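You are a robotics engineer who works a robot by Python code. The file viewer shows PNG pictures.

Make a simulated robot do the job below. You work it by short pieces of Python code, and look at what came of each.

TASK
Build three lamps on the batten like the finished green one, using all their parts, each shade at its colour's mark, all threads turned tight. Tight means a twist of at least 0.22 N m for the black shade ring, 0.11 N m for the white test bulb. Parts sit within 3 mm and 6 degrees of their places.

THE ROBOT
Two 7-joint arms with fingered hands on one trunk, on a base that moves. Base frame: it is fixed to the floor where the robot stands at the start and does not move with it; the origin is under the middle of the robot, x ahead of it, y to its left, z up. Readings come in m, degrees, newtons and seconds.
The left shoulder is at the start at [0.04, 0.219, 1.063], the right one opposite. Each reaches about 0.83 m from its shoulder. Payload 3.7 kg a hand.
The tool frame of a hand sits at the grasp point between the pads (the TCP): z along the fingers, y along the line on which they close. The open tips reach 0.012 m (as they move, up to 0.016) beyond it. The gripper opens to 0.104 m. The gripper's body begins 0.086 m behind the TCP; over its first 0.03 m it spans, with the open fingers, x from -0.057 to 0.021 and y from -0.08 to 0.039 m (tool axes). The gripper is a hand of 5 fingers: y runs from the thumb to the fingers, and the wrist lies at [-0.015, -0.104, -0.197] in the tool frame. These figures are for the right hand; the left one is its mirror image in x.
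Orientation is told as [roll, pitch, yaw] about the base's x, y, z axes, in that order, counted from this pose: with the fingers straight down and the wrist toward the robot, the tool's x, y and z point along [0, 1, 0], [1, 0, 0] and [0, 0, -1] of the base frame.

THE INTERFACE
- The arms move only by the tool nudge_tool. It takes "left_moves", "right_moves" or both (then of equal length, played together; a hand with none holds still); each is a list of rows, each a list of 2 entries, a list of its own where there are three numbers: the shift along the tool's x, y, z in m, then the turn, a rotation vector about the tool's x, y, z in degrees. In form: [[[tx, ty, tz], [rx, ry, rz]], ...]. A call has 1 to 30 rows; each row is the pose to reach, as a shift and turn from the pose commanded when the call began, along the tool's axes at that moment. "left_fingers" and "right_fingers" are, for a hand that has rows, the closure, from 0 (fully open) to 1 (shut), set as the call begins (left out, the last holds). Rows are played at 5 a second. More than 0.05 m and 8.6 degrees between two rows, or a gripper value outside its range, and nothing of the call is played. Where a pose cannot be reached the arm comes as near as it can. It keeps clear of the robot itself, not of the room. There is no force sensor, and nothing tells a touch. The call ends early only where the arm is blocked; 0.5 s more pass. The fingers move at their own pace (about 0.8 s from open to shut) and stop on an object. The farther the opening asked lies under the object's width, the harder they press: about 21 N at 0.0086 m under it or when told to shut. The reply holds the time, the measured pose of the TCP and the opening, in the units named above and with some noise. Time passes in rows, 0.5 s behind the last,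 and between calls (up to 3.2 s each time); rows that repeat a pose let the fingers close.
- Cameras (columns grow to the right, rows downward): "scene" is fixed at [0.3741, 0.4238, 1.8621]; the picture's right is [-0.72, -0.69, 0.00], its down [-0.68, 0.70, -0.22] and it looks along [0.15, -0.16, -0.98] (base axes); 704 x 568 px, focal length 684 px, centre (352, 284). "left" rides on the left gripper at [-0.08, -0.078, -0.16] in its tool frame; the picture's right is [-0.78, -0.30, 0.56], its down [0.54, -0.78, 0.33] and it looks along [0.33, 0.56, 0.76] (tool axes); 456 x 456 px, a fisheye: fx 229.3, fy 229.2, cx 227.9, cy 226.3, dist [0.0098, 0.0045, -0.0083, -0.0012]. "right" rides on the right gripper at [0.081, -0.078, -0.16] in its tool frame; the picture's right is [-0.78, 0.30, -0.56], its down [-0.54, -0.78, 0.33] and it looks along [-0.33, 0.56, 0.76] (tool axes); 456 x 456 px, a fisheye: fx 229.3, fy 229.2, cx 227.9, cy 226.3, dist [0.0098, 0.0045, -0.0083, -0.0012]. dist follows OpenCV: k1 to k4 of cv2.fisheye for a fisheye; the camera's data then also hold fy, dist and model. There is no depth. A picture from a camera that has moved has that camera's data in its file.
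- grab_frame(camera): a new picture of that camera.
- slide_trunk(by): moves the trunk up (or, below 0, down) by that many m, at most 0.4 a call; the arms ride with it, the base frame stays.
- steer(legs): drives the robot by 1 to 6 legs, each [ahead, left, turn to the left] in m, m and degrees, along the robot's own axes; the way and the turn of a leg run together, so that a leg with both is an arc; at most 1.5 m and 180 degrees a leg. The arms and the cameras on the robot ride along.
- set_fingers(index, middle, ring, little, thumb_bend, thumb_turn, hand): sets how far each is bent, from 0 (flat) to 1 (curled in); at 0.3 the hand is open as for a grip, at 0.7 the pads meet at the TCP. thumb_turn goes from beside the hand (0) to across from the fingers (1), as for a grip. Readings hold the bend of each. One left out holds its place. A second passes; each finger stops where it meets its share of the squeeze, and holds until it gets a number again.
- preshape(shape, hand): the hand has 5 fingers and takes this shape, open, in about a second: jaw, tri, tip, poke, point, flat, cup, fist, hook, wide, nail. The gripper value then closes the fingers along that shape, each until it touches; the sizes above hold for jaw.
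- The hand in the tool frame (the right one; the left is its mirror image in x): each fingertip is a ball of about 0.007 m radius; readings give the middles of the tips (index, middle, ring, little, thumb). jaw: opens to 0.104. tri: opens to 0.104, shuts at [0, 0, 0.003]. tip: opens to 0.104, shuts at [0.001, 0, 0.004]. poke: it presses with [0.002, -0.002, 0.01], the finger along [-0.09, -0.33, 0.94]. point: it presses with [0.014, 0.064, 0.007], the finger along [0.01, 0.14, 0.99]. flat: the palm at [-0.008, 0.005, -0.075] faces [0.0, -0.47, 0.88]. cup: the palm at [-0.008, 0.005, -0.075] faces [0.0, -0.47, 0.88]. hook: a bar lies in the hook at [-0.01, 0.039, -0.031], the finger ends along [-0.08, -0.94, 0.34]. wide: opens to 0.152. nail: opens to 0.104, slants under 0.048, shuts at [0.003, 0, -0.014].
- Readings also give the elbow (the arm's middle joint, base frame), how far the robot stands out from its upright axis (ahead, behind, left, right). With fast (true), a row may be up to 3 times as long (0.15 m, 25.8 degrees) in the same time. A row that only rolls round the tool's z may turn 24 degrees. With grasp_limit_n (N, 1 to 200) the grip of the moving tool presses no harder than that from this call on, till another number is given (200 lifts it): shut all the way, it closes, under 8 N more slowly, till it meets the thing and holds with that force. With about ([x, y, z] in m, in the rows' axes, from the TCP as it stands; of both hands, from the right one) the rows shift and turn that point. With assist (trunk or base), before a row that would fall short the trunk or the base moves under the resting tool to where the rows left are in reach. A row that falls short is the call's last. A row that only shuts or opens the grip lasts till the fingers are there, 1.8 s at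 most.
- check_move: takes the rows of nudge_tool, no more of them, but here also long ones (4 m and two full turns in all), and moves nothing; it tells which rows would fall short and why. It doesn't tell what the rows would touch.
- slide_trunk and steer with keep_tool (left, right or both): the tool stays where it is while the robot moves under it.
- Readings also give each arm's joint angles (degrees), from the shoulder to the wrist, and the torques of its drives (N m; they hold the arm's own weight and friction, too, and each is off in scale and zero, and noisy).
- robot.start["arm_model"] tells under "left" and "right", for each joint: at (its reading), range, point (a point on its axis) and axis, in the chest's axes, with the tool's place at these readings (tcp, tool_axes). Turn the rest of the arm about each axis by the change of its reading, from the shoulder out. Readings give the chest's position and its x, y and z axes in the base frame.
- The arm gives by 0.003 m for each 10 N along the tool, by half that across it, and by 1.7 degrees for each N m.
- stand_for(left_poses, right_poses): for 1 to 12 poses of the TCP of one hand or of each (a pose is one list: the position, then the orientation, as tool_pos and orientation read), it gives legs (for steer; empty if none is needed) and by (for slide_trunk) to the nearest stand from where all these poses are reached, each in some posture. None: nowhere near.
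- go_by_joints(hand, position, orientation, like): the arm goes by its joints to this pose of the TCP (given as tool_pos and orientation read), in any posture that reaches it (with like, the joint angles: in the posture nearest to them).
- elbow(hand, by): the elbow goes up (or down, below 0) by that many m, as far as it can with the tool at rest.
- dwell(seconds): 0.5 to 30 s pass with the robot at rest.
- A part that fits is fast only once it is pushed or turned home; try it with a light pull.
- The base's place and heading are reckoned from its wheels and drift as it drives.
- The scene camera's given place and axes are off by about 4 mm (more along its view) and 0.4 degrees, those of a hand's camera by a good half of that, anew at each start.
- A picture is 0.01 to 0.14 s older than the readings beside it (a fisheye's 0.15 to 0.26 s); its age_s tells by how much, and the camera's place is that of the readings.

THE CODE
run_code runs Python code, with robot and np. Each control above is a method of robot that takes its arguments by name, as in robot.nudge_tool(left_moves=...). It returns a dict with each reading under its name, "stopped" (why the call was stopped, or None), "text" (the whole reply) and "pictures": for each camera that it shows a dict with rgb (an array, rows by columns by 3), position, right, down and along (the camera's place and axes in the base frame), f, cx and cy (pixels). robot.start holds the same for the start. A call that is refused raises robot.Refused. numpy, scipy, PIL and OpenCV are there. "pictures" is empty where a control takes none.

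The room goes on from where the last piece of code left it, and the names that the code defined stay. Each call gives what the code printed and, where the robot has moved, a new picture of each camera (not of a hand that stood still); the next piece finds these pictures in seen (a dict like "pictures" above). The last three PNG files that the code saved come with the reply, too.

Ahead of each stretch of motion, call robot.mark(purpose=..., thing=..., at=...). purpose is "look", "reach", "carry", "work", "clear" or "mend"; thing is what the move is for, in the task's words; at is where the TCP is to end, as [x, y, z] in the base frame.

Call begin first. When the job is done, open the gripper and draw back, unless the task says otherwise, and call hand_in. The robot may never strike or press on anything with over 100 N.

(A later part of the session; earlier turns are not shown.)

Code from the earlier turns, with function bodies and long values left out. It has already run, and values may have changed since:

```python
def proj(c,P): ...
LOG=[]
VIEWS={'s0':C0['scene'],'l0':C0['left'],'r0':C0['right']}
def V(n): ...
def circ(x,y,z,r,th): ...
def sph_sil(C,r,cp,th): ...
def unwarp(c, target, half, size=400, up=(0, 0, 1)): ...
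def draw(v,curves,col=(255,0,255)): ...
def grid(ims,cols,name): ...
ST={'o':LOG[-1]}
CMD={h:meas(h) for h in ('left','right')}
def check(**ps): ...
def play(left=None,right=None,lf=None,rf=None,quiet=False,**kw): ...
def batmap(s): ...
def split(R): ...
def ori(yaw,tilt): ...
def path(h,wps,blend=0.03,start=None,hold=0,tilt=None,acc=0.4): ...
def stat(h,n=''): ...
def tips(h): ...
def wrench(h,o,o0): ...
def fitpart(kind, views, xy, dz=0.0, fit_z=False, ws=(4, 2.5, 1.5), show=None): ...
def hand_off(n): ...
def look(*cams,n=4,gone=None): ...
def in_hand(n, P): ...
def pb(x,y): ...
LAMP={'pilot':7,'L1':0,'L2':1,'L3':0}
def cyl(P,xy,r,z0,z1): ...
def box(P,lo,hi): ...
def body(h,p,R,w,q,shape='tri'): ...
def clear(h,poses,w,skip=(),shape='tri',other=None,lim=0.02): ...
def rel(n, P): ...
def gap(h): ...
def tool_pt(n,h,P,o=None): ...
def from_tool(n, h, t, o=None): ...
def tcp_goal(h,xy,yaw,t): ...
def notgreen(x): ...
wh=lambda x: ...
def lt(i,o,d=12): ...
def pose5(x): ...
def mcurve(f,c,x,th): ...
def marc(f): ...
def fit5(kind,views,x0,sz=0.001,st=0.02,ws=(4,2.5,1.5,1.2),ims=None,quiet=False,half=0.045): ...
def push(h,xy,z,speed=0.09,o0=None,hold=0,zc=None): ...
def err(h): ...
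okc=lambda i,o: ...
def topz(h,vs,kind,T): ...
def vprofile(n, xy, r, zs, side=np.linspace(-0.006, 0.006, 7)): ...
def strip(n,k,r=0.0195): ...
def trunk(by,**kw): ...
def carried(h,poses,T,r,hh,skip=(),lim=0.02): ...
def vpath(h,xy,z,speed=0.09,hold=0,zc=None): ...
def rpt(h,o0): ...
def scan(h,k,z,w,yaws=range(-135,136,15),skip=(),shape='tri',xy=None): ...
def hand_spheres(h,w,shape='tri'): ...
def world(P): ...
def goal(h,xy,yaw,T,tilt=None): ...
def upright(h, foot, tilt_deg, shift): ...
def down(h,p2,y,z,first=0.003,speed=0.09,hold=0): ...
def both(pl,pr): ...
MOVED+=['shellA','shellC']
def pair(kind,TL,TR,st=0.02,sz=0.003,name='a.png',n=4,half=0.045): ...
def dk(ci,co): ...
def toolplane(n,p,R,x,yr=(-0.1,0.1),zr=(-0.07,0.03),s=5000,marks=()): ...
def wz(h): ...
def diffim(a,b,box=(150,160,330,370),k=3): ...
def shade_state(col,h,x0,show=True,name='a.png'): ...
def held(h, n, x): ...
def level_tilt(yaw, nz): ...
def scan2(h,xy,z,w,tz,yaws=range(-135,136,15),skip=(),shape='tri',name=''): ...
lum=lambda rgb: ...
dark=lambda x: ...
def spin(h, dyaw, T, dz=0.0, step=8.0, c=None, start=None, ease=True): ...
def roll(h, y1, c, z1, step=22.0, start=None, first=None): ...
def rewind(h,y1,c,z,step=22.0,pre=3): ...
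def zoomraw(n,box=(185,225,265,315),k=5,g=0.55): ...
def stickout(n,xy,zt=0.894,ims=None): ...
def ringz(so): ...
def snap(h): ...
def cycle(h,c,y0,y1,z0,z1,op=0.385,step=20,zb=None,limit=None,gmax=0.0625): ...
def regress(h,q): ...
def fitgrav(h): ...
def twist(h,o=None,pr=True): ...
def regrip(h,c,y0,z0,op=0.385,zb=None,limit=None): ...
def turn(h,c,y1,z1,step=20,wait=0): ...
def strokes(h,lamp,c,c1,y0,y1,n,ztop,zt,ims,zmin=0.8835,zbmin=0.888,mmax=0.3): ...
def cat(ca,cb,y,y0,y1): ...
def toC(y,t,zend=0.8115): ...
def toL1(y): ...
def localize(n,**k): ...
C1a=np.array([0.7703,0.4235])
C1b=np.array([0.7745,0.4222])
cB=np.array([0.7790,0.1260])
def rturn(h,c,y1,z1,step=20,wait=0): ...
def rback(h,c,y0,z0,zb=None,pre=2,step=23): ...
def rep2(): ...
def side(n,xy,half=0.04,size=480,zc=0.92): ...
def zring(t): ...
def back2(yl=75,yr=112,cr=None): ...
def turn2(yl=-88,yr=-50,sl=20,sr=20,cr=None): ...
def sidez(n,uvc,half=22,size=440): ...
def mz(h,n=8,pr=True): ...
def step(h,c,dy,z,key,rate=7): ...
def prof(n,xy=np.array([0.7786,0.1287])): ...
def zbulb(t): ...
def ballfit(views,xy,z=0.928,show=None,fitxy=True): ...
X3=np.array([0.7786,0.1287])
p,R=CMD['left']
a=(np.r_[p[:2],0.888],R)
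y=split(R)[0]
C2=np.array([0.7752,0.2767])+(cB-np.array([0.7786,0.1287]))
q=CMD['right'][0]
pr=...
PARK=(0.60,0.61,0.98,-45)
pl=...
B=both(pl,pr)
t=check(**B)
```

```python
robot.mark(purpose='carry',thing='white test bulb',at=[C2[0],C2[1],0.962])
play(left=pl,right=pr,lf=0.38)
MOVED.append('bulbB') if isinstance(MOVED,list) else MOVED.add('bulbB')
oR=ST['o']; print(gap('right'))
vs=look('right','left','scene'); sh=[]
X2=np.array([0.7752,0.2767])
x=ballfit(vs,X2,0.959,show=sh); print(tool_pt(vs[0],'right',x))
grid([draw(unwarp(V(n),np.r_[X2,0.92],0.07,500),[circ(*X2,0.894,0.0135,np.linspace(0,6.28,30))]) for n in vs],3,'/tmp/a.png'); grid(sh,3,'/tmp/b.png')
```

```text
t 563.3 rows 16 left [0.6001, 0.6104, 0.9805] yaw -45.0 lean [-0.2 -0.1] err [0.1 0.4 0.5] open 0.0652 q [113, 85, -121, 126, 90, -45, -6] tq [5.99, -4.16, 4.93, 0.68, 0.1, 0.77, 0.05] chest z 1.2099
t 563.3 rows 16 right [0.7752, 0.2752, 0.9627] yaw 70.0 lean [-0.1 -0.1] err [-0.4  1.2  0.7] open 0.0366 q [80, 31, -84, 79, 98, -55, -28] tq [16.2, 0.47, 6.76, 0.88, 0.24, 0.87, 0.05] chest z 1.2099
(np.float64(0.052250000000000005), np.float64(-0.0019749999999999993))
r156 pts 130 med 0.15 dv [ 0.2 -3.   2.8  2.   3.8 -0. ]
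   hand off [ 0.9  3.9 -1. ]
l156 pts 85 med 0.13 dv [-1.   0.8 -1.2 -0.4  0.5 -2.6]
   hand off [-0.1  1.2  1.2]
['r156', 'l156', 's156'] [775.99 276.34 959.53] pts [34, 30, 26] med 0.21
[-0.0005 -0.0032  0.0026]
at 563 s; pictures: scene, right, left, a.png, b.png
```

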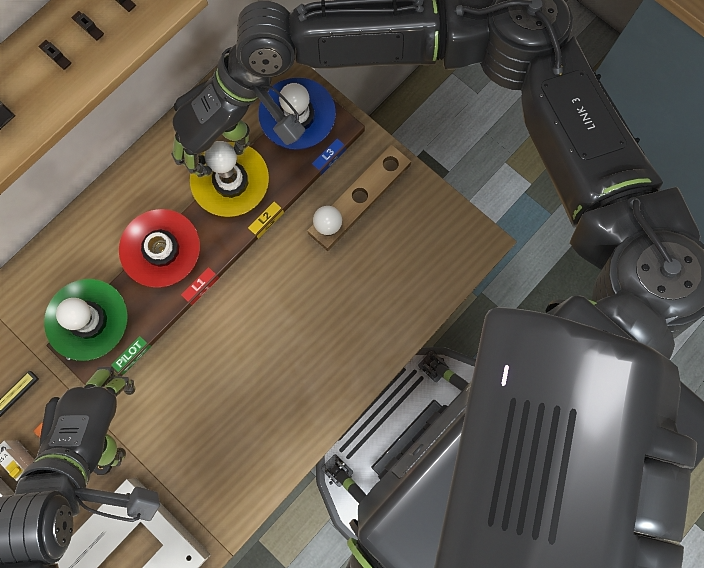

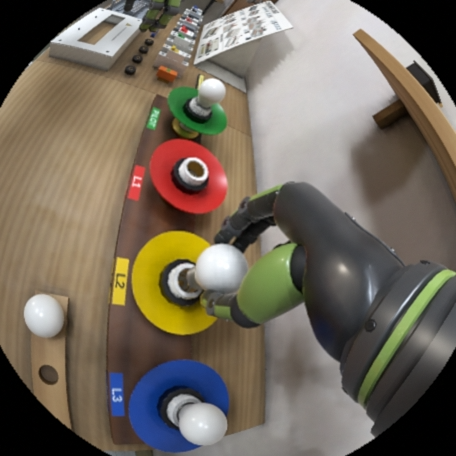

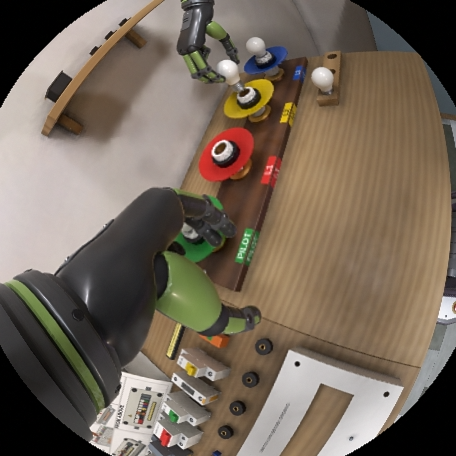

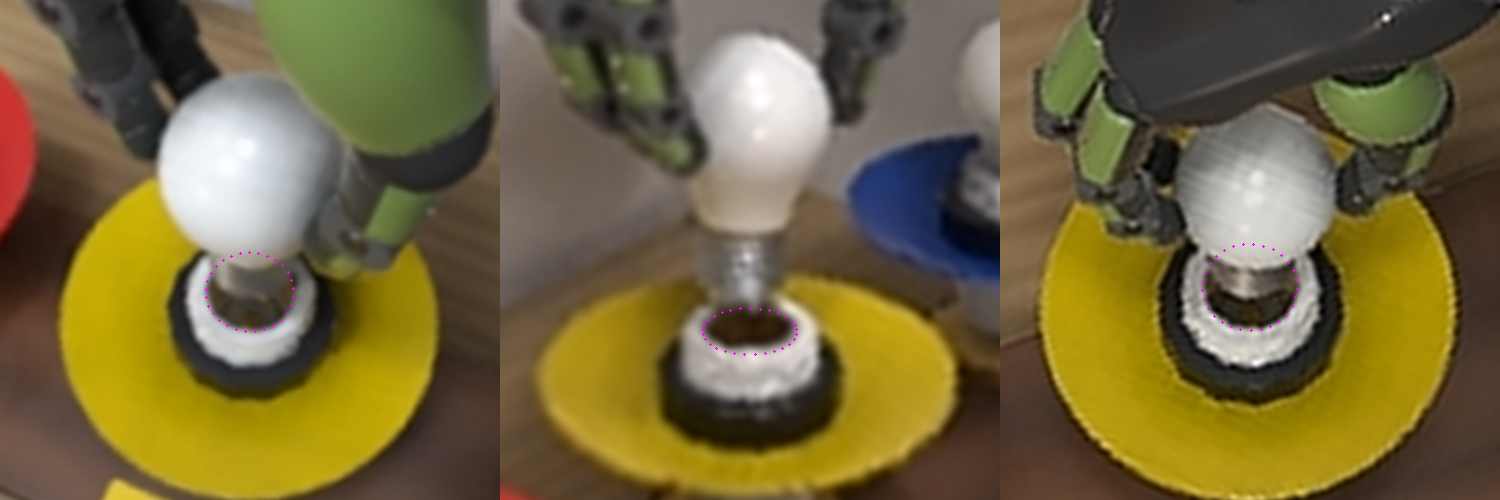

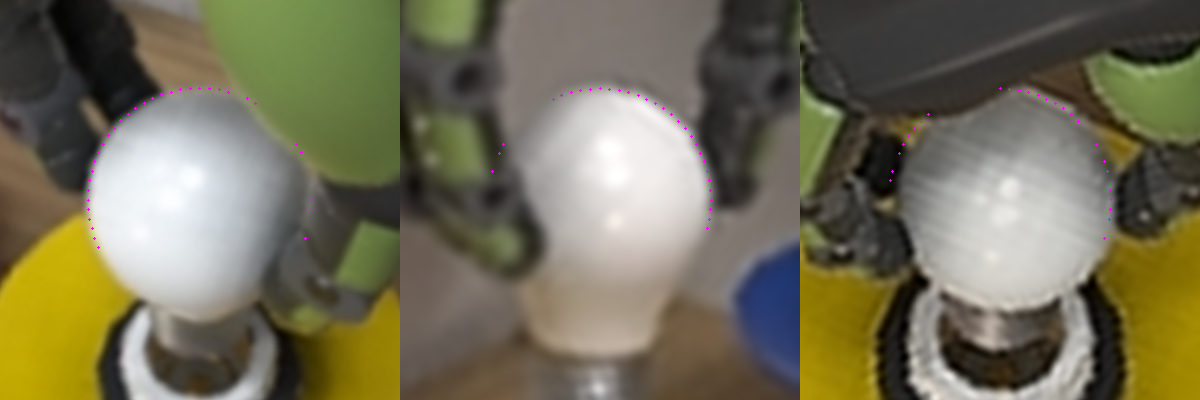

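```python
C2=np.array([0.7749,0.2748])
robot.mark(purpose='carry',thing='white test bulb',at=[C2[0],C2[1],0.935])
play(right=down('right',np.r_[C2,0.962],70,0.946,first=0.003,speed=0.1),quiet=True)
e=rpt('right',oR)
if e<0.0025:
    play(right=path('right',[(*C2,0.935,70,0.08)],acc=1),quiet=True); rpt('right',oR)
vs=look('right','left','scene'); sh=[]
x=ballfit(vs,X2,0.936,show=sh); print(tool_pt(vs[0],'right',x))
grid([draw(unwarp(V(n),np.r_[X2,0.92],0.06,500),[circ(*X2,0.894,0.0135,np.linspace(0,6.28,30))]) for n in vs],3,'/tmp/a.png')
```

```text
right t 564.8 at [0.7757, 0.2746, 0.9474] err [ 0.8 -0.2  1.4] lean [-0.  -0.2] F [-1.9 -1.4 -1. ] gap [ 0.054  -0.0028]
  right t 566.0 at [0.7749, 0.275, 0.9341] err [ 0.   0.2 -0.9] lean [-0.  -0.2] F [ 0.1 -0.2 -1.2] gap [ 0.054  -0.0028]
r157 pts 124 med 0.14 dv [ 1.  -1.9  0.3  1.4  0.4  0.4]
   hand off [0.5 1.9 1. ]
l157 pts 85 med 0.14 dv [-0.2 -0.2 -0.7  0.1  0.9 -2.2]
   hand off [-0.3 -0.   0.7]
['r157', 'l157', 's157'] [775.05 275.54 933.76] pts [36, 28, 33] med 0.20
[-0.0002 -0.0016  0.0014]
at 566 s; pictures: scene, right, a.png
```

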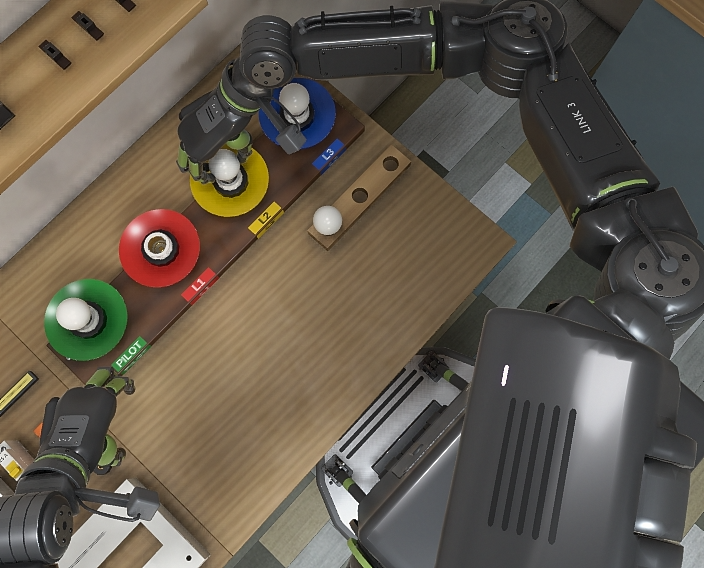

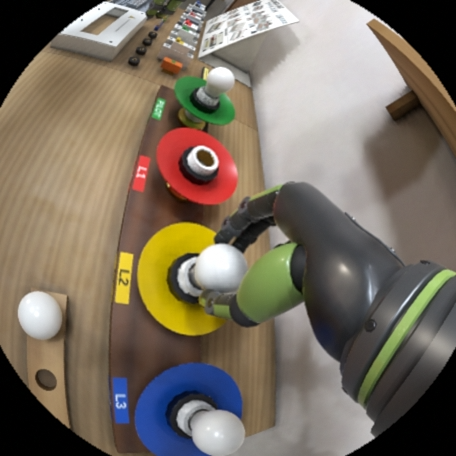

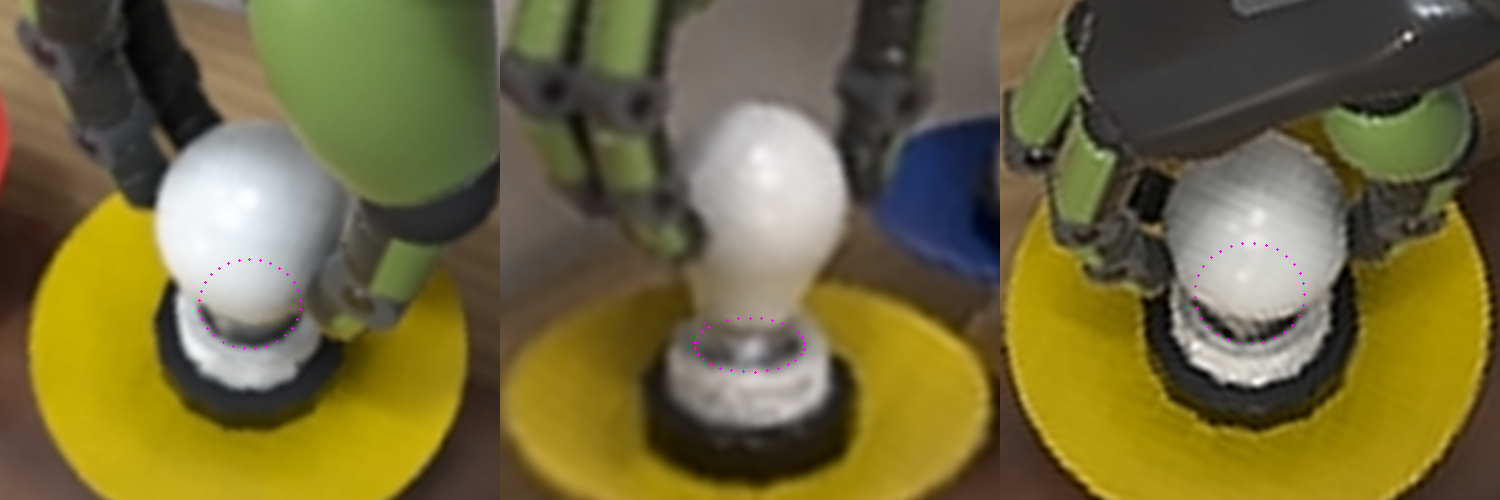

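```python
robot.mark(purpose='work',thing='white test bulb',at=[C2[0],C2[1],0.931])
play(right=path('right',[(*C2,0.932,70,0.05)],acc=1),quiet=True); rpt('right',oR)
vs=look('right','left','scene')
x=ballfit(vs,X2,0.934); print(tool_pt(vs[0],'right',x))
```

```text
right t 566.6 at [0.7746, 0.2737, 0.9324] err [-0.3 -1.1  0.4] lean [-0.  -0.2] F [-4.4 -2.2 -0.8] gap [ 0.054  -0.0028]
r158 pts 125 med 0.15 dv [ 2.5 -2.1  0.1  0.6  1.3 -0.2]
   hand off [1.7 2.  2. ]
l158 pts 85 med 0.13 dv [-0.2 -0.1 -0.7  0.2  0.9 -2.1]
   hand off [-0.2  0.1  0.7]
['r158', 'l158', 's158'] [774.8  275.17 931.34] pts [35, 29, 34] med 0.14
[ 0.0013 -0.0012  0.0032]
at 567 s; pictures: scene, right
```

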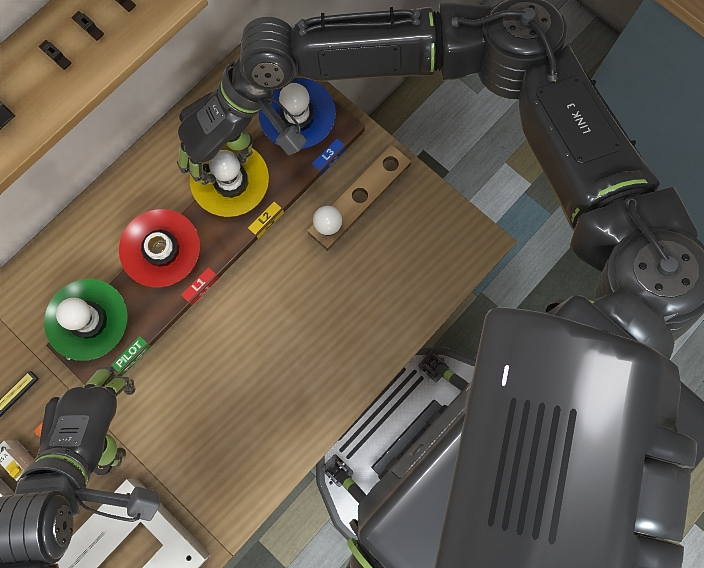

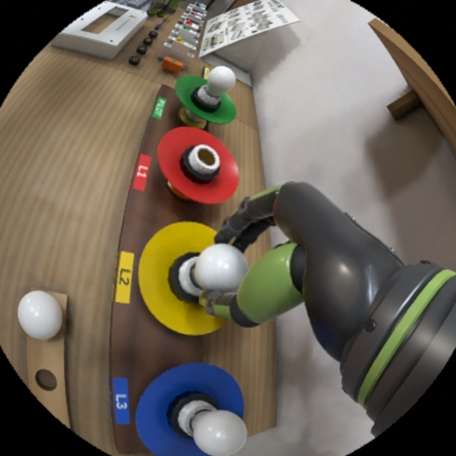

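```python
th=np.linspace(0,6.28,30)
ims=[]
for n,xy in (('r139',X3),('r157',X2),('r158',X2),('r146',X3),('l139',X3),('l157',X2),('l158',X2),('l158',X3),('s139',X3),('s157',X2),('s158',X2),('s158',X3)):
    ims.append(draw(unwarp(V(n),np.r_[xy,0.915],0.045,400),[circ(*xy,0.894,0.0135,th),sph_sil(np.r_[xy,0.9355],0.0222,np.asarray(V(n)['position']),th)]))
grid(ims,4,'/tmp/a.png')
ballfit(['r158','l158','s158'],X3,0.927)
```

```text
['r158', 'l158', 's158'] [779.24 128.29 925.75] pts [28, 38, 43] med 0.12
at 567 s; pictures: a.png
```

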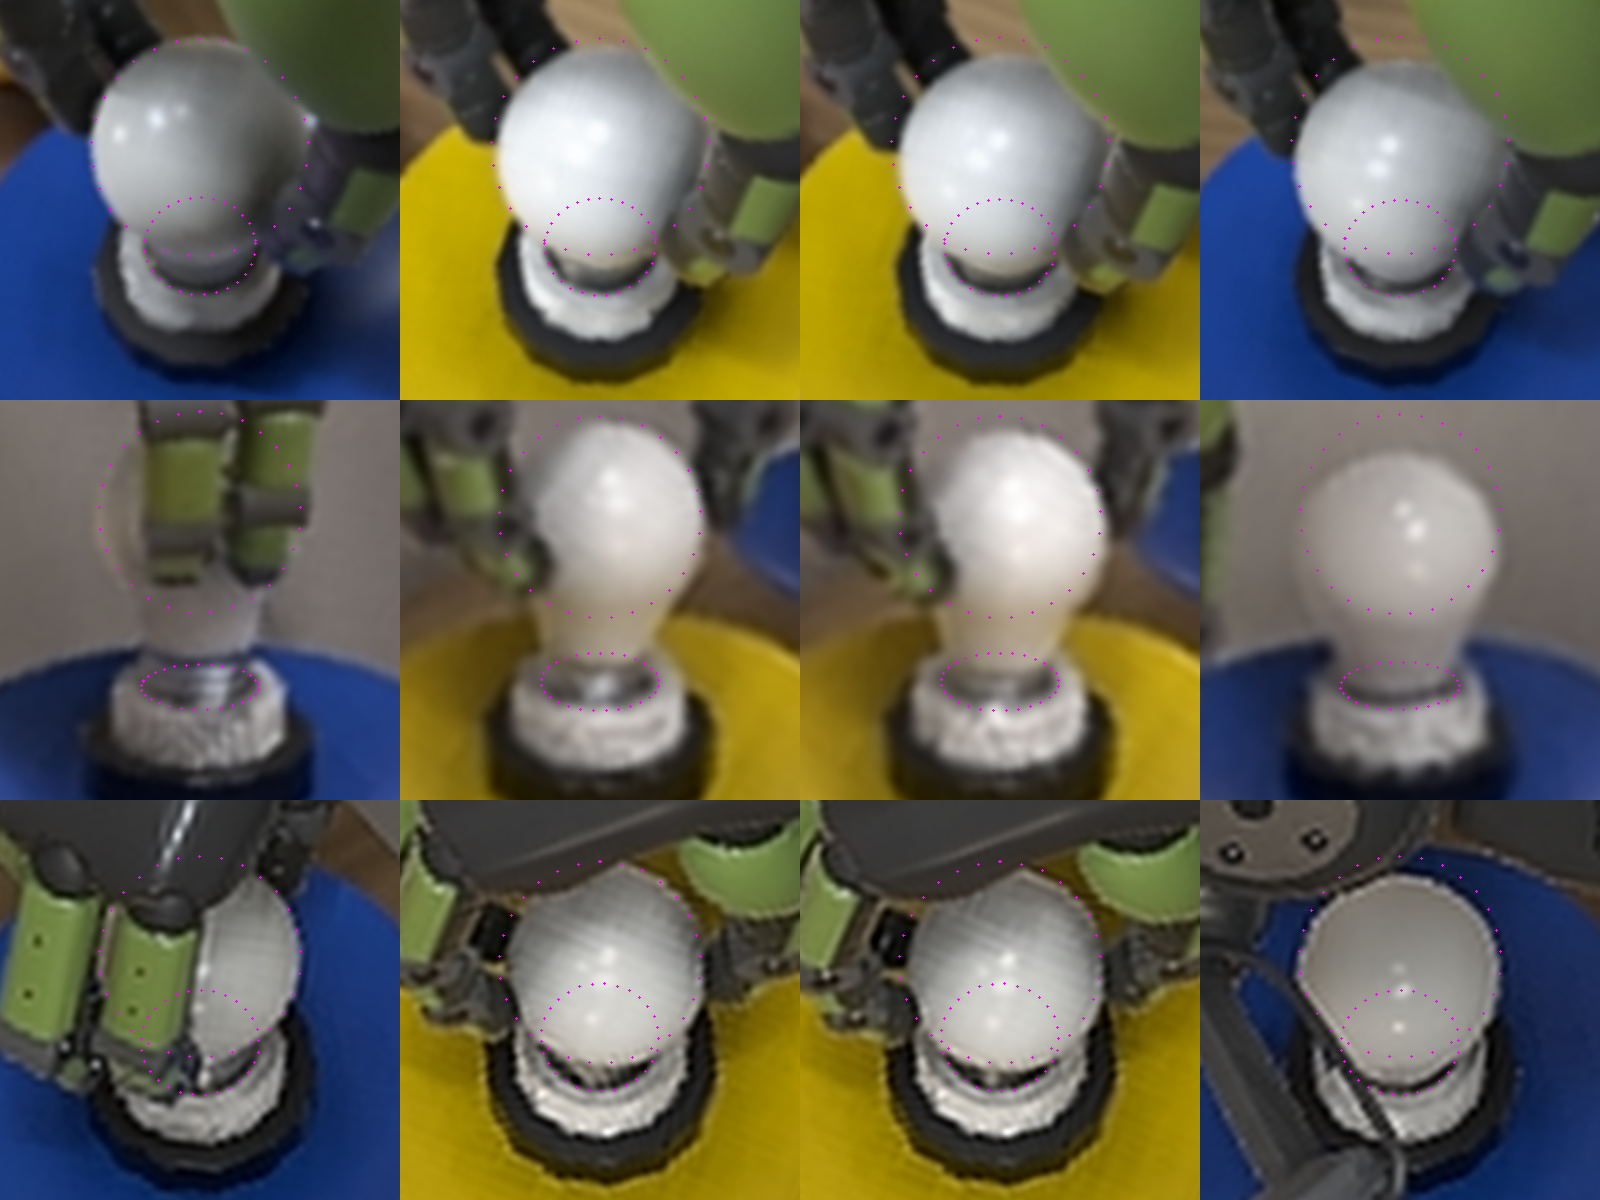

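```python
def bulbmodel(c,x,ax):
    cp=np.asarray(c['position']); out=[sph_sil(x,0.0222,cp,np.linspace(0,6.28,40))]
    s=np.cross(ax,x-cp); s/=np.linalg.norm(s)
    for r,d0,d1 in ((0.0118,0.034,0.052),(0.0,0.02,0.058)):
        for sg in (1,-1): out.append(np.array([x-ax*d+sg*r*s for d in np.linspace(d0,d1,7)]))
    return out
xh=np.array([0.7760,0.2763,0.9595]); ims=[]
for ax in (np.array([0,0,1.]),):
    for n in ('r156','l156','s156'):
        ims.append(draw(unwarp(V(n),xh-[0,0,0.03],0.045,600),bulbmodel(V(n),xh,ax)))
x3=ballfit(['r136','l136','s136'],X3,0.963)
for n in ('r136','l136','s136'): ims.append(draw(unwarp(V(n),x3-[0,0,0.03],0.045,600),bulbmodel(V(n),x3,ax)))
grid(ims,3,'/tmp/a.png')
ballfit(['r158','s158'],np.array([0.7684,0.5718]),0.927)
```

```text
['r136', 'l136', 's136'] [779.5  130.03 961.73] pts [37, 1, 17] med 0.13
['r158', 's158'] [768.68 571.75 926.6 ] pts [43, 44] med 0.15
at 567 s; pictures: a.png
```

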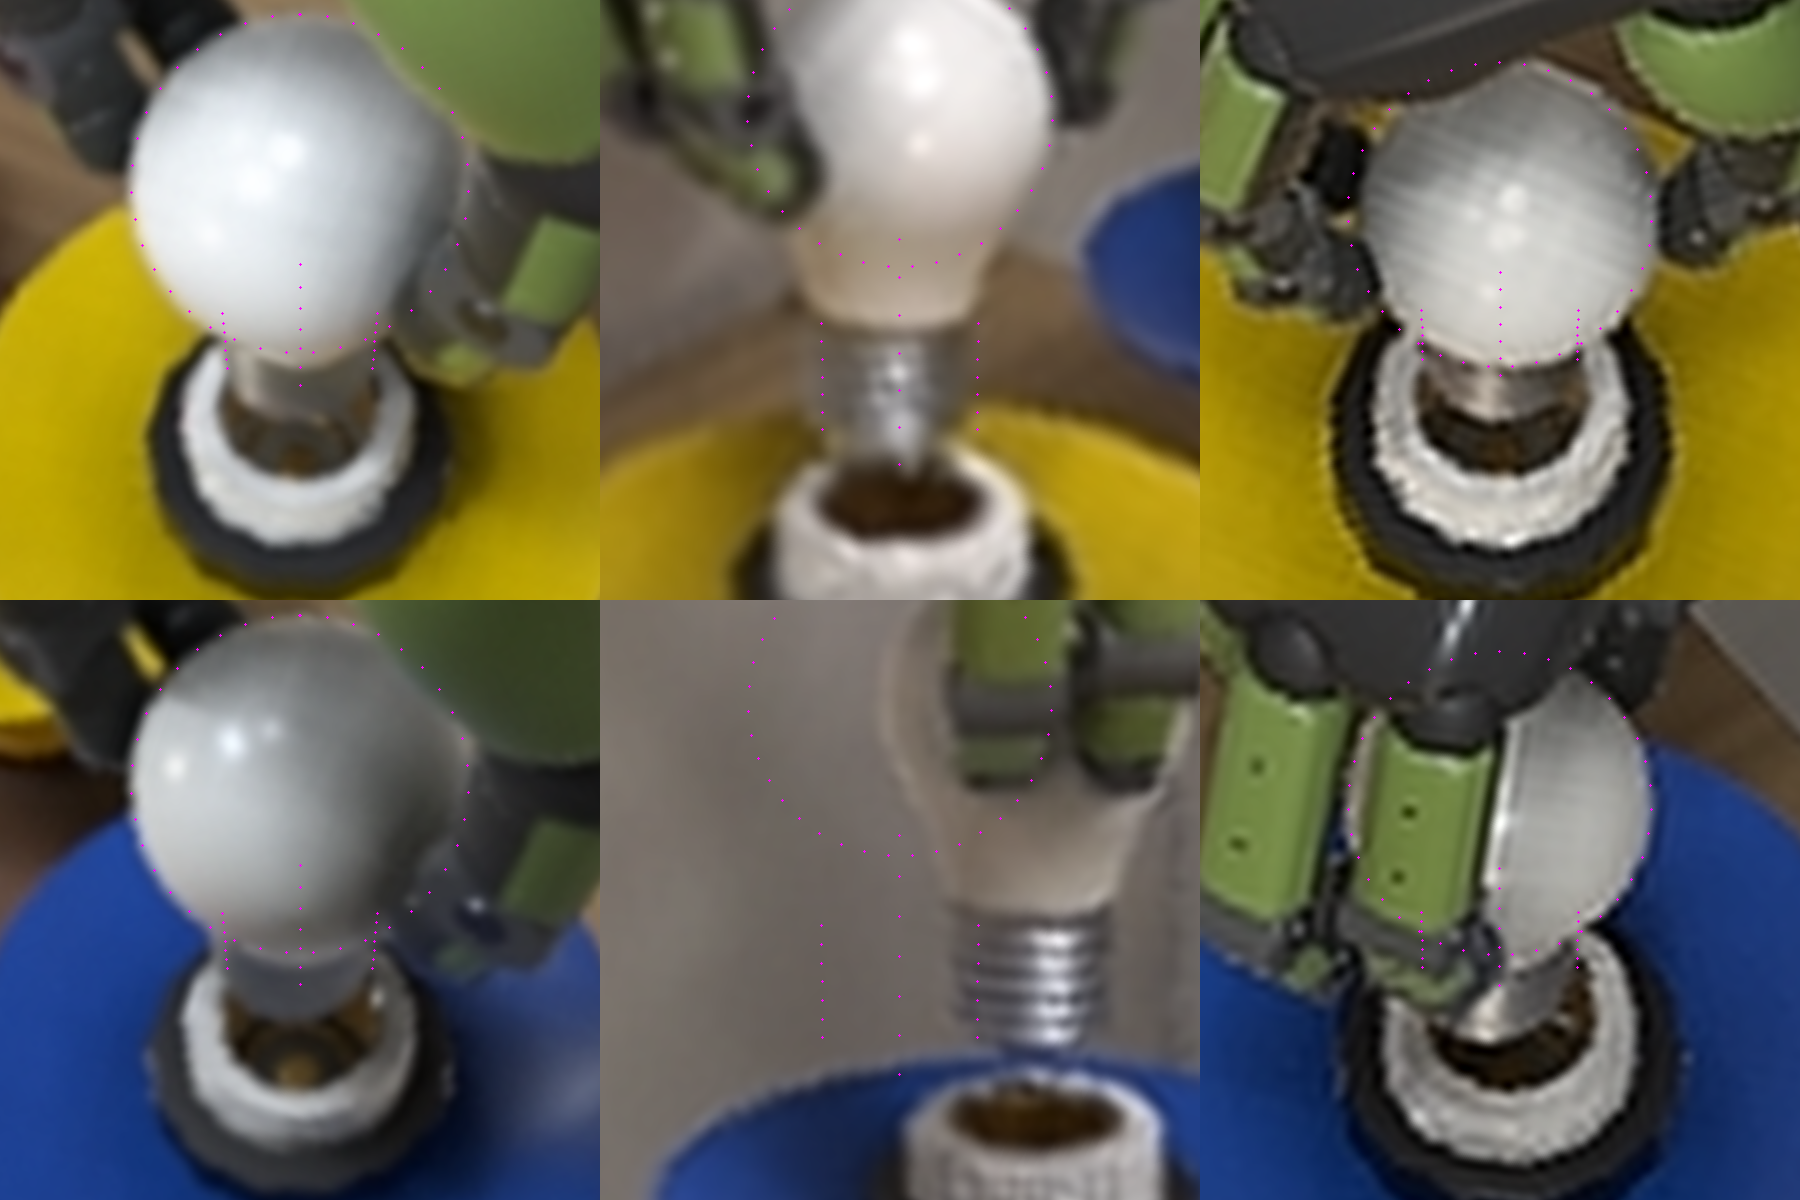

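```python
robot.mark(purpose='mend',thing='white test bulb',at=[0.7752,0.2756,0.940])
C2=np.array([0.7752,0.2756])
ps=path('right',[(*C2,0.940,70,0.07)],acc=1,tilt=[-0.8,2.2,0])
print(len(ps),ps[-1][1][:,2])
play(right=ps,quiet=True); rpt('right',oR)
vs=look('right','left','scene')
x=ballfit(vs,X2,0.937); print(tool_pt(vs[0],'right',x))
grid([draw(unwarp(V(n),x-[0,0,0.02],0.045,600),bulbmodel(V(n),x,np.array([0,0,1.]))+[circ(*X2,0.894,0.0135,th)]) for n in vs],3,'/tmp/a.png')
```

```text
3 [-0.0313  0.0262 -0.9992]
  right t 567.5 at [0.7765, 0.2747, 0.9406] err [ 1.3 -0.9  0.6] lean [-0.8  1.9] F [-6.  -2.7 -0.8] gap [ 0.0526 -0.0021]
r159 pts 123 med 0.13 dv [-0.2 -1.2  3.   0.1  1.5 -0.4]
   hand off [ 1.   2.3 -2. ]
l159 pts 85 med 0.14 dv [-0.3 -0.3 -0.4  0.2  1.  -2.1]
   hand off [ 0.  -0.1  0.6]
['r159', 'l159', 's159'] [775.69 275.98 935.39] pts [36, 29, 35] med 0.25
[ 0.0015 -0.0018  0.0034]
at 568 s; pictures: scene, right, a.png
```

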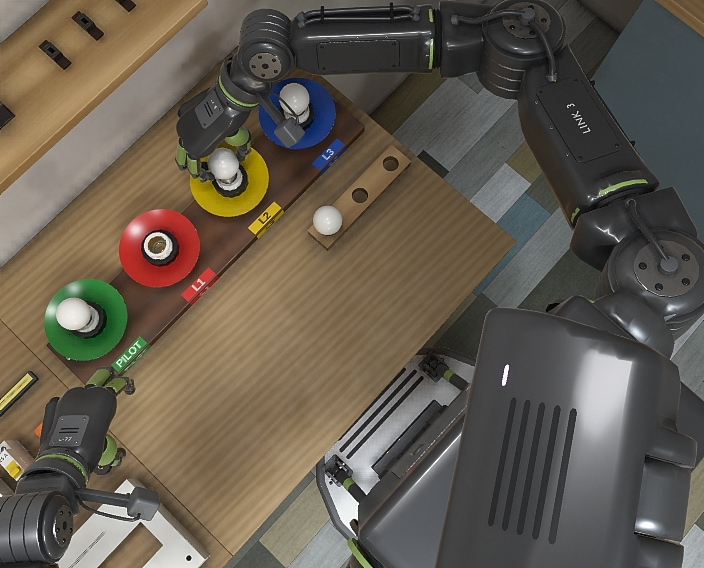

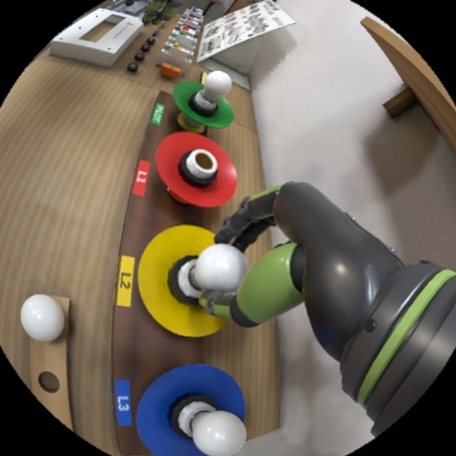

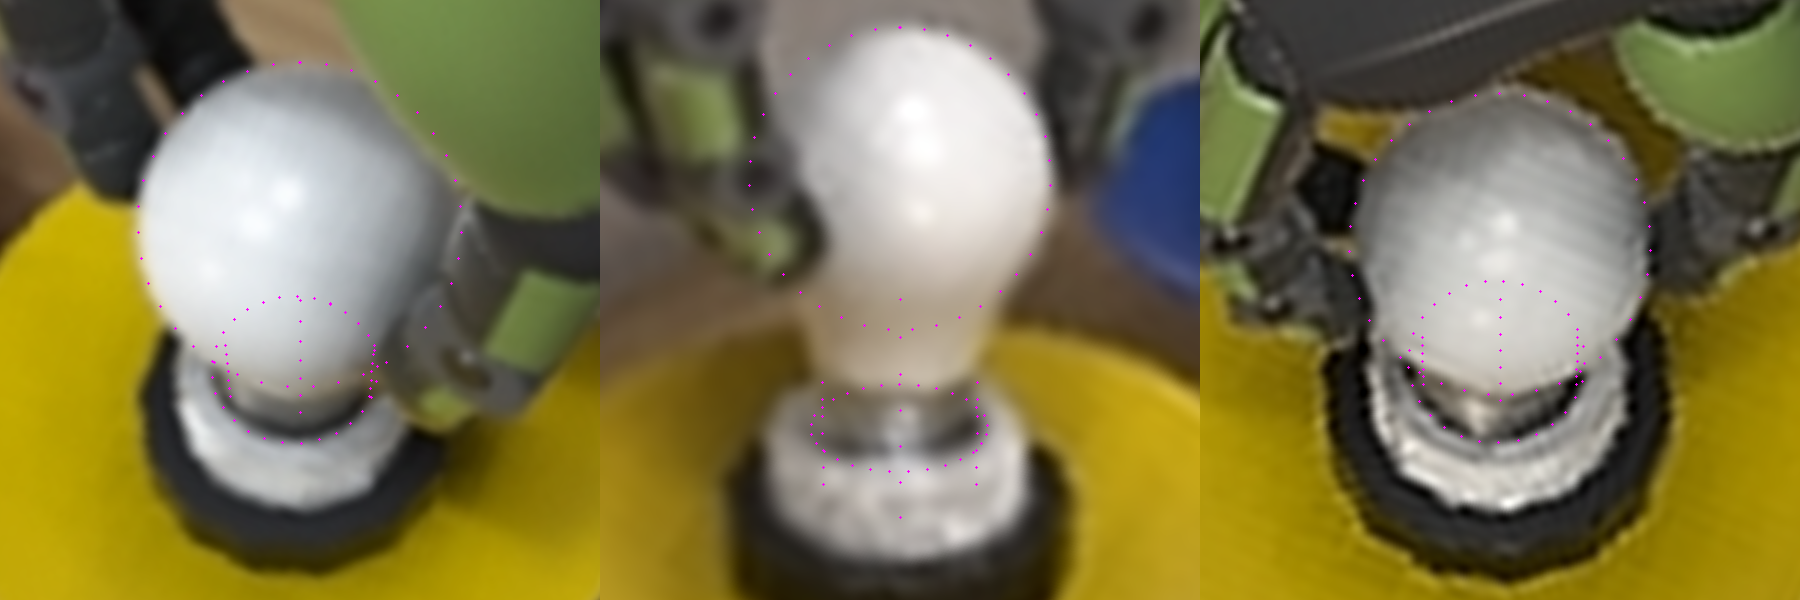

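```python
C2=np.array([0.7754,0.2758])
a=path('right',[(*C2,0.9398,70,0.07)],acc=1,tilt=[1.5,1.8,0]); a=[a[-1]]*2; print(a[-1][1][:,2])
TB2=np.array([0.0008,-0.0018,0.003])
s=spin('right',-120,TB2,start=a[-1],step=7.8)
ps=[]
for p,R in s:
    d=70-split(R)[0]; z=0.9398-0.0048*min(1,d/40)-0.0012*d/120; ps.append((np.r_[p[:2],z],R))
ps=a+ps; print(len(ps),ps[-1][0],split(ps[-1][1]))
clear('right',ps,0.045,skip=('L2',),lim=0.05); t=check(right=ps); print(t[:40])
robot.mark(purpose='work',thing='white test bulb',at=ps[-1][0].round(4).tolist())
if t.startswith('every'):
    play(right=ps,quiet=True); rpt('right',oR); twist('right')
    vs=look('right','left','scene')
    x=ballfit(vs,X2,0.934); print(tool_pt(vs[0],'right',x))
    grid([draw(unwarp(V(n),np.r_[X2,0.915],0.045,600),[circ(*X2,0.894,0.0135,th),sph_sil(np.r_[X2,0.9343],0.0222,np.asarray(V(n)['position']),th)]) for n in vs],3,'/tmp/a.png')
```

```text
[-0.0385 -0.0139 -0.9992]
19 [0.7744 0.2723 0.9338] (np.float64(-49.999999999999986), array([1.5, 1.8, 0. ]))
right 19 rows; near: {'shelf': (30, 0, 15)} ik 0.0 q [80, 12, -90, 80, 49, -102, 117]
every row is in reach
right fingertips a
  right t 571.8 at [0.7748, 0.2727, 0.9347] err [0.4 0.4 0.9] lean [1.4 2. ] F [ 1.7 -3.   0.2] gap [ 0.0534 -0.0025]
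   t 571.8 yaw -50 F [ 1.4  0.7 -0.5] M [-0.08  0.04 -0.1 ] sdMz 0.10 d7 0.09
r160 pts 12 med 0.08 dv [ 0.6 -0.1 -0.1 -0.   1.5 -1. ]
   hand off [-0.2 -0.4  0.4]
l160 pts 85 med 0.13 dv [-0.6 -0.  -1.   1.6  0.5 -1. ]
   hand off [-0.1  0.4  1.1]
['r160', 'l160', 's160'] [773.39 272.83 931.47] pts [37, 23, 1] med 0.27
[-0.0005 -0.0012  0.0038]
at 572 s; pictures: scene, right, a.png
```

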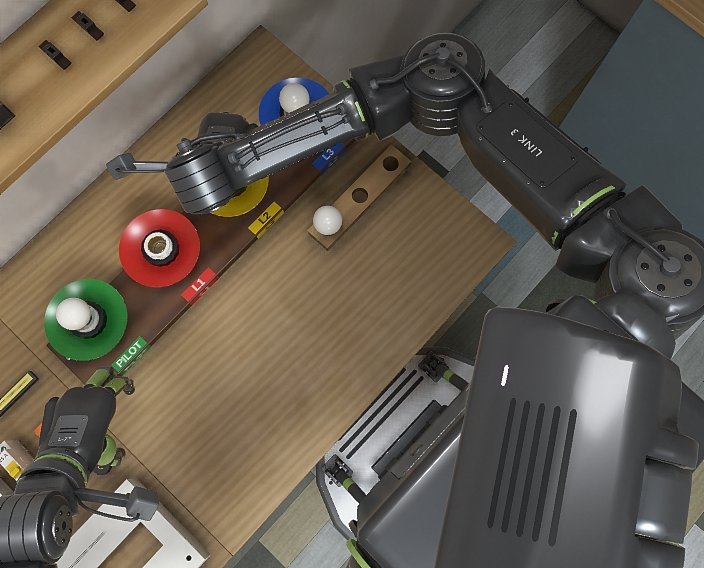

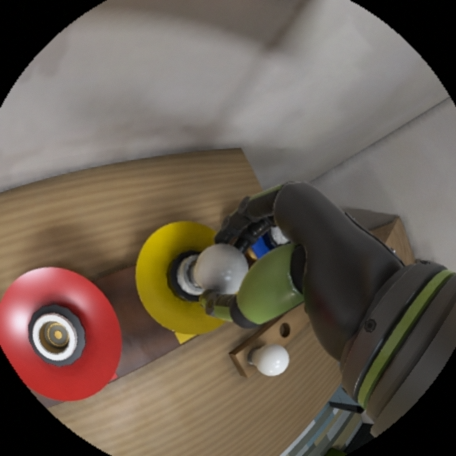

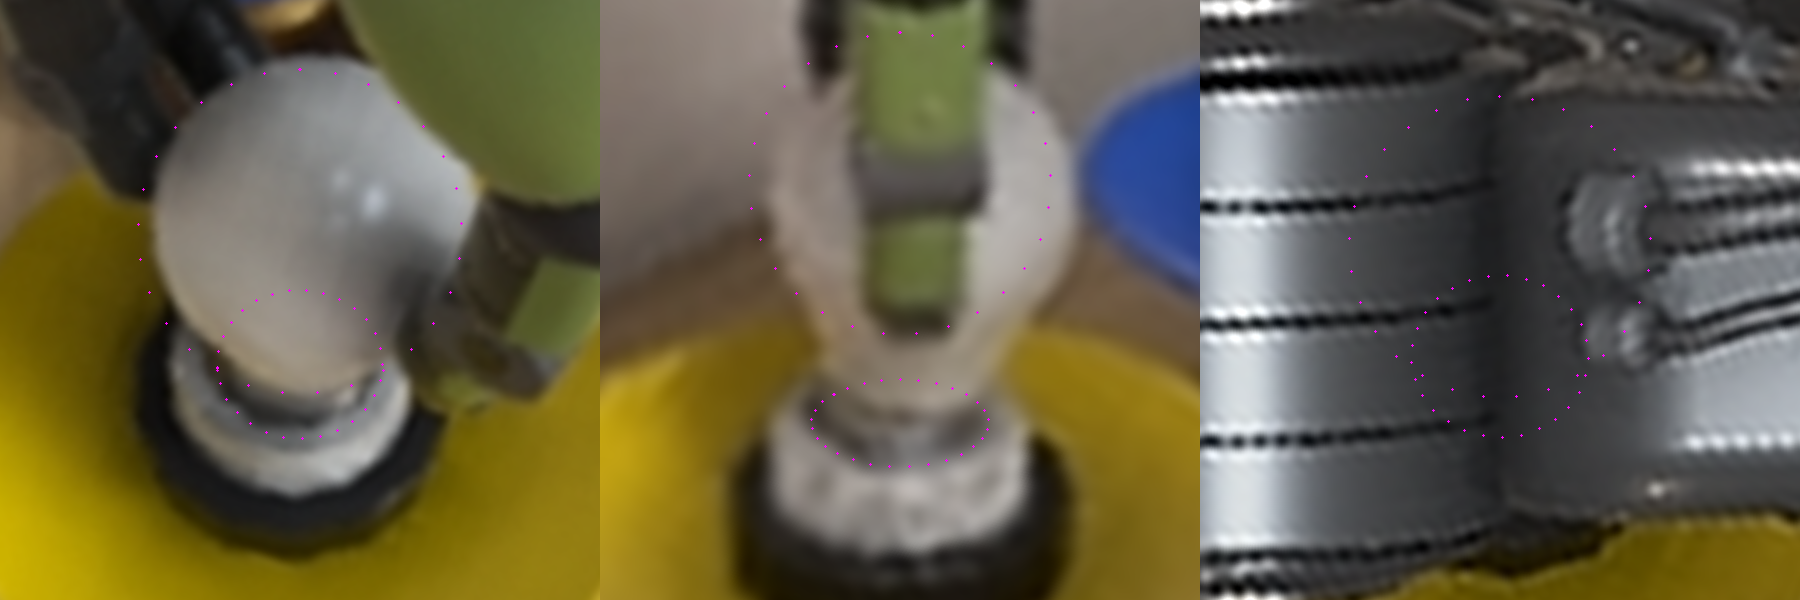

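```python
X1=np.array([0.772,0.4243])
def best(xy,k0,k1,n=4):
    out=[]
    for nm in VIEWS:
        if nm[0] in 'lr' and nm[1:].isdigit() and k0<=int(nm[1:])<=k1:
            try: c=V(nm)
            except Exception: continue
            d=np.asarray(c['position'])-np.r_[xy,0.894]; D=np.linalg.norm(d); u=proj(c,np.r_[xy,0.88][None])[0]
            if D<0.26 and d[2]/D>0.8 and np.hypot(u[0]-228,u[1]-227)<225: out.append((nm,round(D,3),round(d[2]/D,2)))
    return out
for xy in (X1,X2,X3): print(best(xy,70,160))
```

```text
[('l100', np.float64(0.223), np.float64(0.9)), ('l114', np.float64(0.183), np.float64(0.84)), ('l115', np.float64(0.181), np.float64(0.85)), ('l116', np.float64(0.181), np.float64(0.84)), ('l117', np.float64(0.18), np.float64(0.84)), ('r128', np.float64(0.214), np.float64(0.83)), ('r129', np.float64(0.207), np.float64(0.83)), ('r130', np.float64(0.199), np.float64(0.82)), ('l134', np.float64(0.209), np.float64(0.86)), ('l135', np.float64(0.19), np.float64(0.83)), ('l136', np.float64(0.187), np.float64(0.82)), ('l137', np.float64(0.189), np.float64(0.82)), ('l138', np.float64(0.189), np.float64(0.82)), ('l139', np.float64(0.189), np.float64(0.81)), ('l140', np.float64(0.188), np.float64(0.82)), ('l141', np.float64(0.188), np.float64(0.82)), ('l142', np.float64(0.187), np.float64(0.82)), ('l143', np.float64(0.186), np.float64(0.82)), ('l144', np.float64(0.185), np.float64(0.82)), ('l145', np.float64(0.184), np.float64(0.82)), ('l146', np.float64(0.185), np.float64(0.81)), ('l147', np.float64(0.185), np.float64(0.81)), ('l148', np.float64(0.184), np.float64(0.81)), ('l149', np.float64(0.184), np.float64(0.82)), ('l154', np.float64(0.184), np.float64(0.81)), ('l155', np.float64(0.182), np.float64(0.81)), ('r160', np.float64(0.21), np.float64(0.97))]
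[('r86', np.float64(0.205), np.float64(0.94)), ('l97', np.float64(0.214), np.float64(0.87)), ('l98', np.float64(0.2), np.float64(0.86)), ('l99', np.float64(0.183), np.float64(0.82)), ('l100', np.float64(0.213), np.float64(0.94)), ('r101', np.float64(0.164), np.float64(0.93)), ('r102', np.float64(0.165), np.float64(0.92)), ('r103', np.float64(0.166), np.float64(0.91)), ('r104', np.float64(0.166), np.float64(0.91)), ('r105', np.float64(0.165), np.float64(0.91)), ('r106', np.float64(0.164), np.float64(0.91)), ('l111', np.float64(0.209), np.float64(0.85)), ('l112', np.float64(0.19), np.float64(0.82)), ('l113', np.float64(0.188), np.float64(0.81)), ('l114', np.float64(0.188), np.float64(0.82)), ('l115', np.float64(0.188), np.float64(0.82)), ('l116', np.float64(0.187), np.float64(0.81)), ('l117', np.float64(0.187), np.float64(0.81)), ('l118', np.float64(0.183), np.float64(0.82)), ('l119', np.float64(0.184), np.float64(0.82)), ('l120', np.float64(0.184), np.float64(0.81)), ('l121', np.float64(0.184), np.float64(0.81)), ('l122', np.float64(0.184), np.float64(0.81)), ('l123', np.float64(0.183), np.float64(0.81)), ('l124', np.float64(0.183), np.float64(0.82)), ('l125', np.float64(0.184), np.float64(0.81)), ('l134', np.float64(0.197), np.float64(0.92)), ('l135', np.float64(0.174), np.float64(0.9)), ('r140', np.float64(0.206), np.float64(0.98)), ('r144', np.float64(0.2), np.float64(0.98)), ('r150', np.float64(0.219), np.float64(0.89)), ('r156', np.float64(0.252), np.float64(0.9)), ('r157', np.float64(0.23), np.float64(0.87)), ('r158', np.float64(0.228), np.float64(0.87)), ('r159', np.float64(0.231), np.float64(0.88)), ('r160', np.float64(0.228), np.float64(0.9))]
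[('r83', np.float64(0.207), np.float64(0.82)), ('r84', np.float64(0.197), np.float64(0.8)), ('r91', np.float64(0.208), np.float64(0.85)), ('r92', np.float64(0.208), np.float64(0.85)), ('r93', np.float64(0.208), np.float64(0.85)), ('r94', np.float64(0.198), np.float64(0.84)), ('r95', np.float64(0.19), np.float64(0.82)), ('r96', np.float64(0.186), np.float64(0.83)), ('r97', np.float64(0.19), np.float64(0.81)), ('r98', np.float64(0.19), np.float64(0.81)), ('r99', np.float64(0.19), np.float64(0.81)), ('r101', np.float64(0.189), np.float64(0.81)), ('r102', np.float64(0.188), np.float64(0.81)), ('r103', np.float64(0.187), np.float64(0.81)), ('r104', np.float64(0.187), np.float64(0.81)), ('r105', np.float64(0.187), np.float64(0.81)), ('r106', np.float64(0.185), np.float64(0.81)), ('r107', np.float64(0.184), np.float64(0.8)), ('r108', np.float64(0.183), np.float64(0.8)), ('l111', np.float64(0.183), np.float64(0.98)), ('l112', np.float64(0.16), np.float64(0.97)), ('r135', np.float64(0.255), np.float64(0.9)), ('r136', np.float64(0.255), np.float64(0.9)), ('r137', np.float64(0.241), np.float64(0.89)), ('r138', np.float64(0.232), np.float64(0.88)), ('r139', np.float64(0.232), np.float64(0.88)), ('r140', np.float64(0.227), np.float64(0.88)), ('r144', np.float64(0.225), np.float64(0.87)), ('r146', np.float64(0.224), np.float64(0.87)), ('r149', np.float64(0.224), np.float64(0.87)), ('r150', np.float64(0.223), np.float64(0.87)), ('r157', np.float64(0.248), np.float64(0.81)), ('r158', np.float64(0.246), np.float64(0.8)), ('r159', np.float64(0.248), np.float64(0.82))]
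at 572 s; pictures: none, as the robot has not moved
```

```python
ims=[]
for n,xy in (('r160',X1),('r140',X2),('l112',X3),('l100',X1),('r101',X2),('l111',X3)):
    ims.append(unwarp(V(n),np.r_[xy,0.882],0.032,520)['rgb'])
grid(ims,3,'/tmp/a.png')
```

```text
at 572 s; pictures: a.png
```

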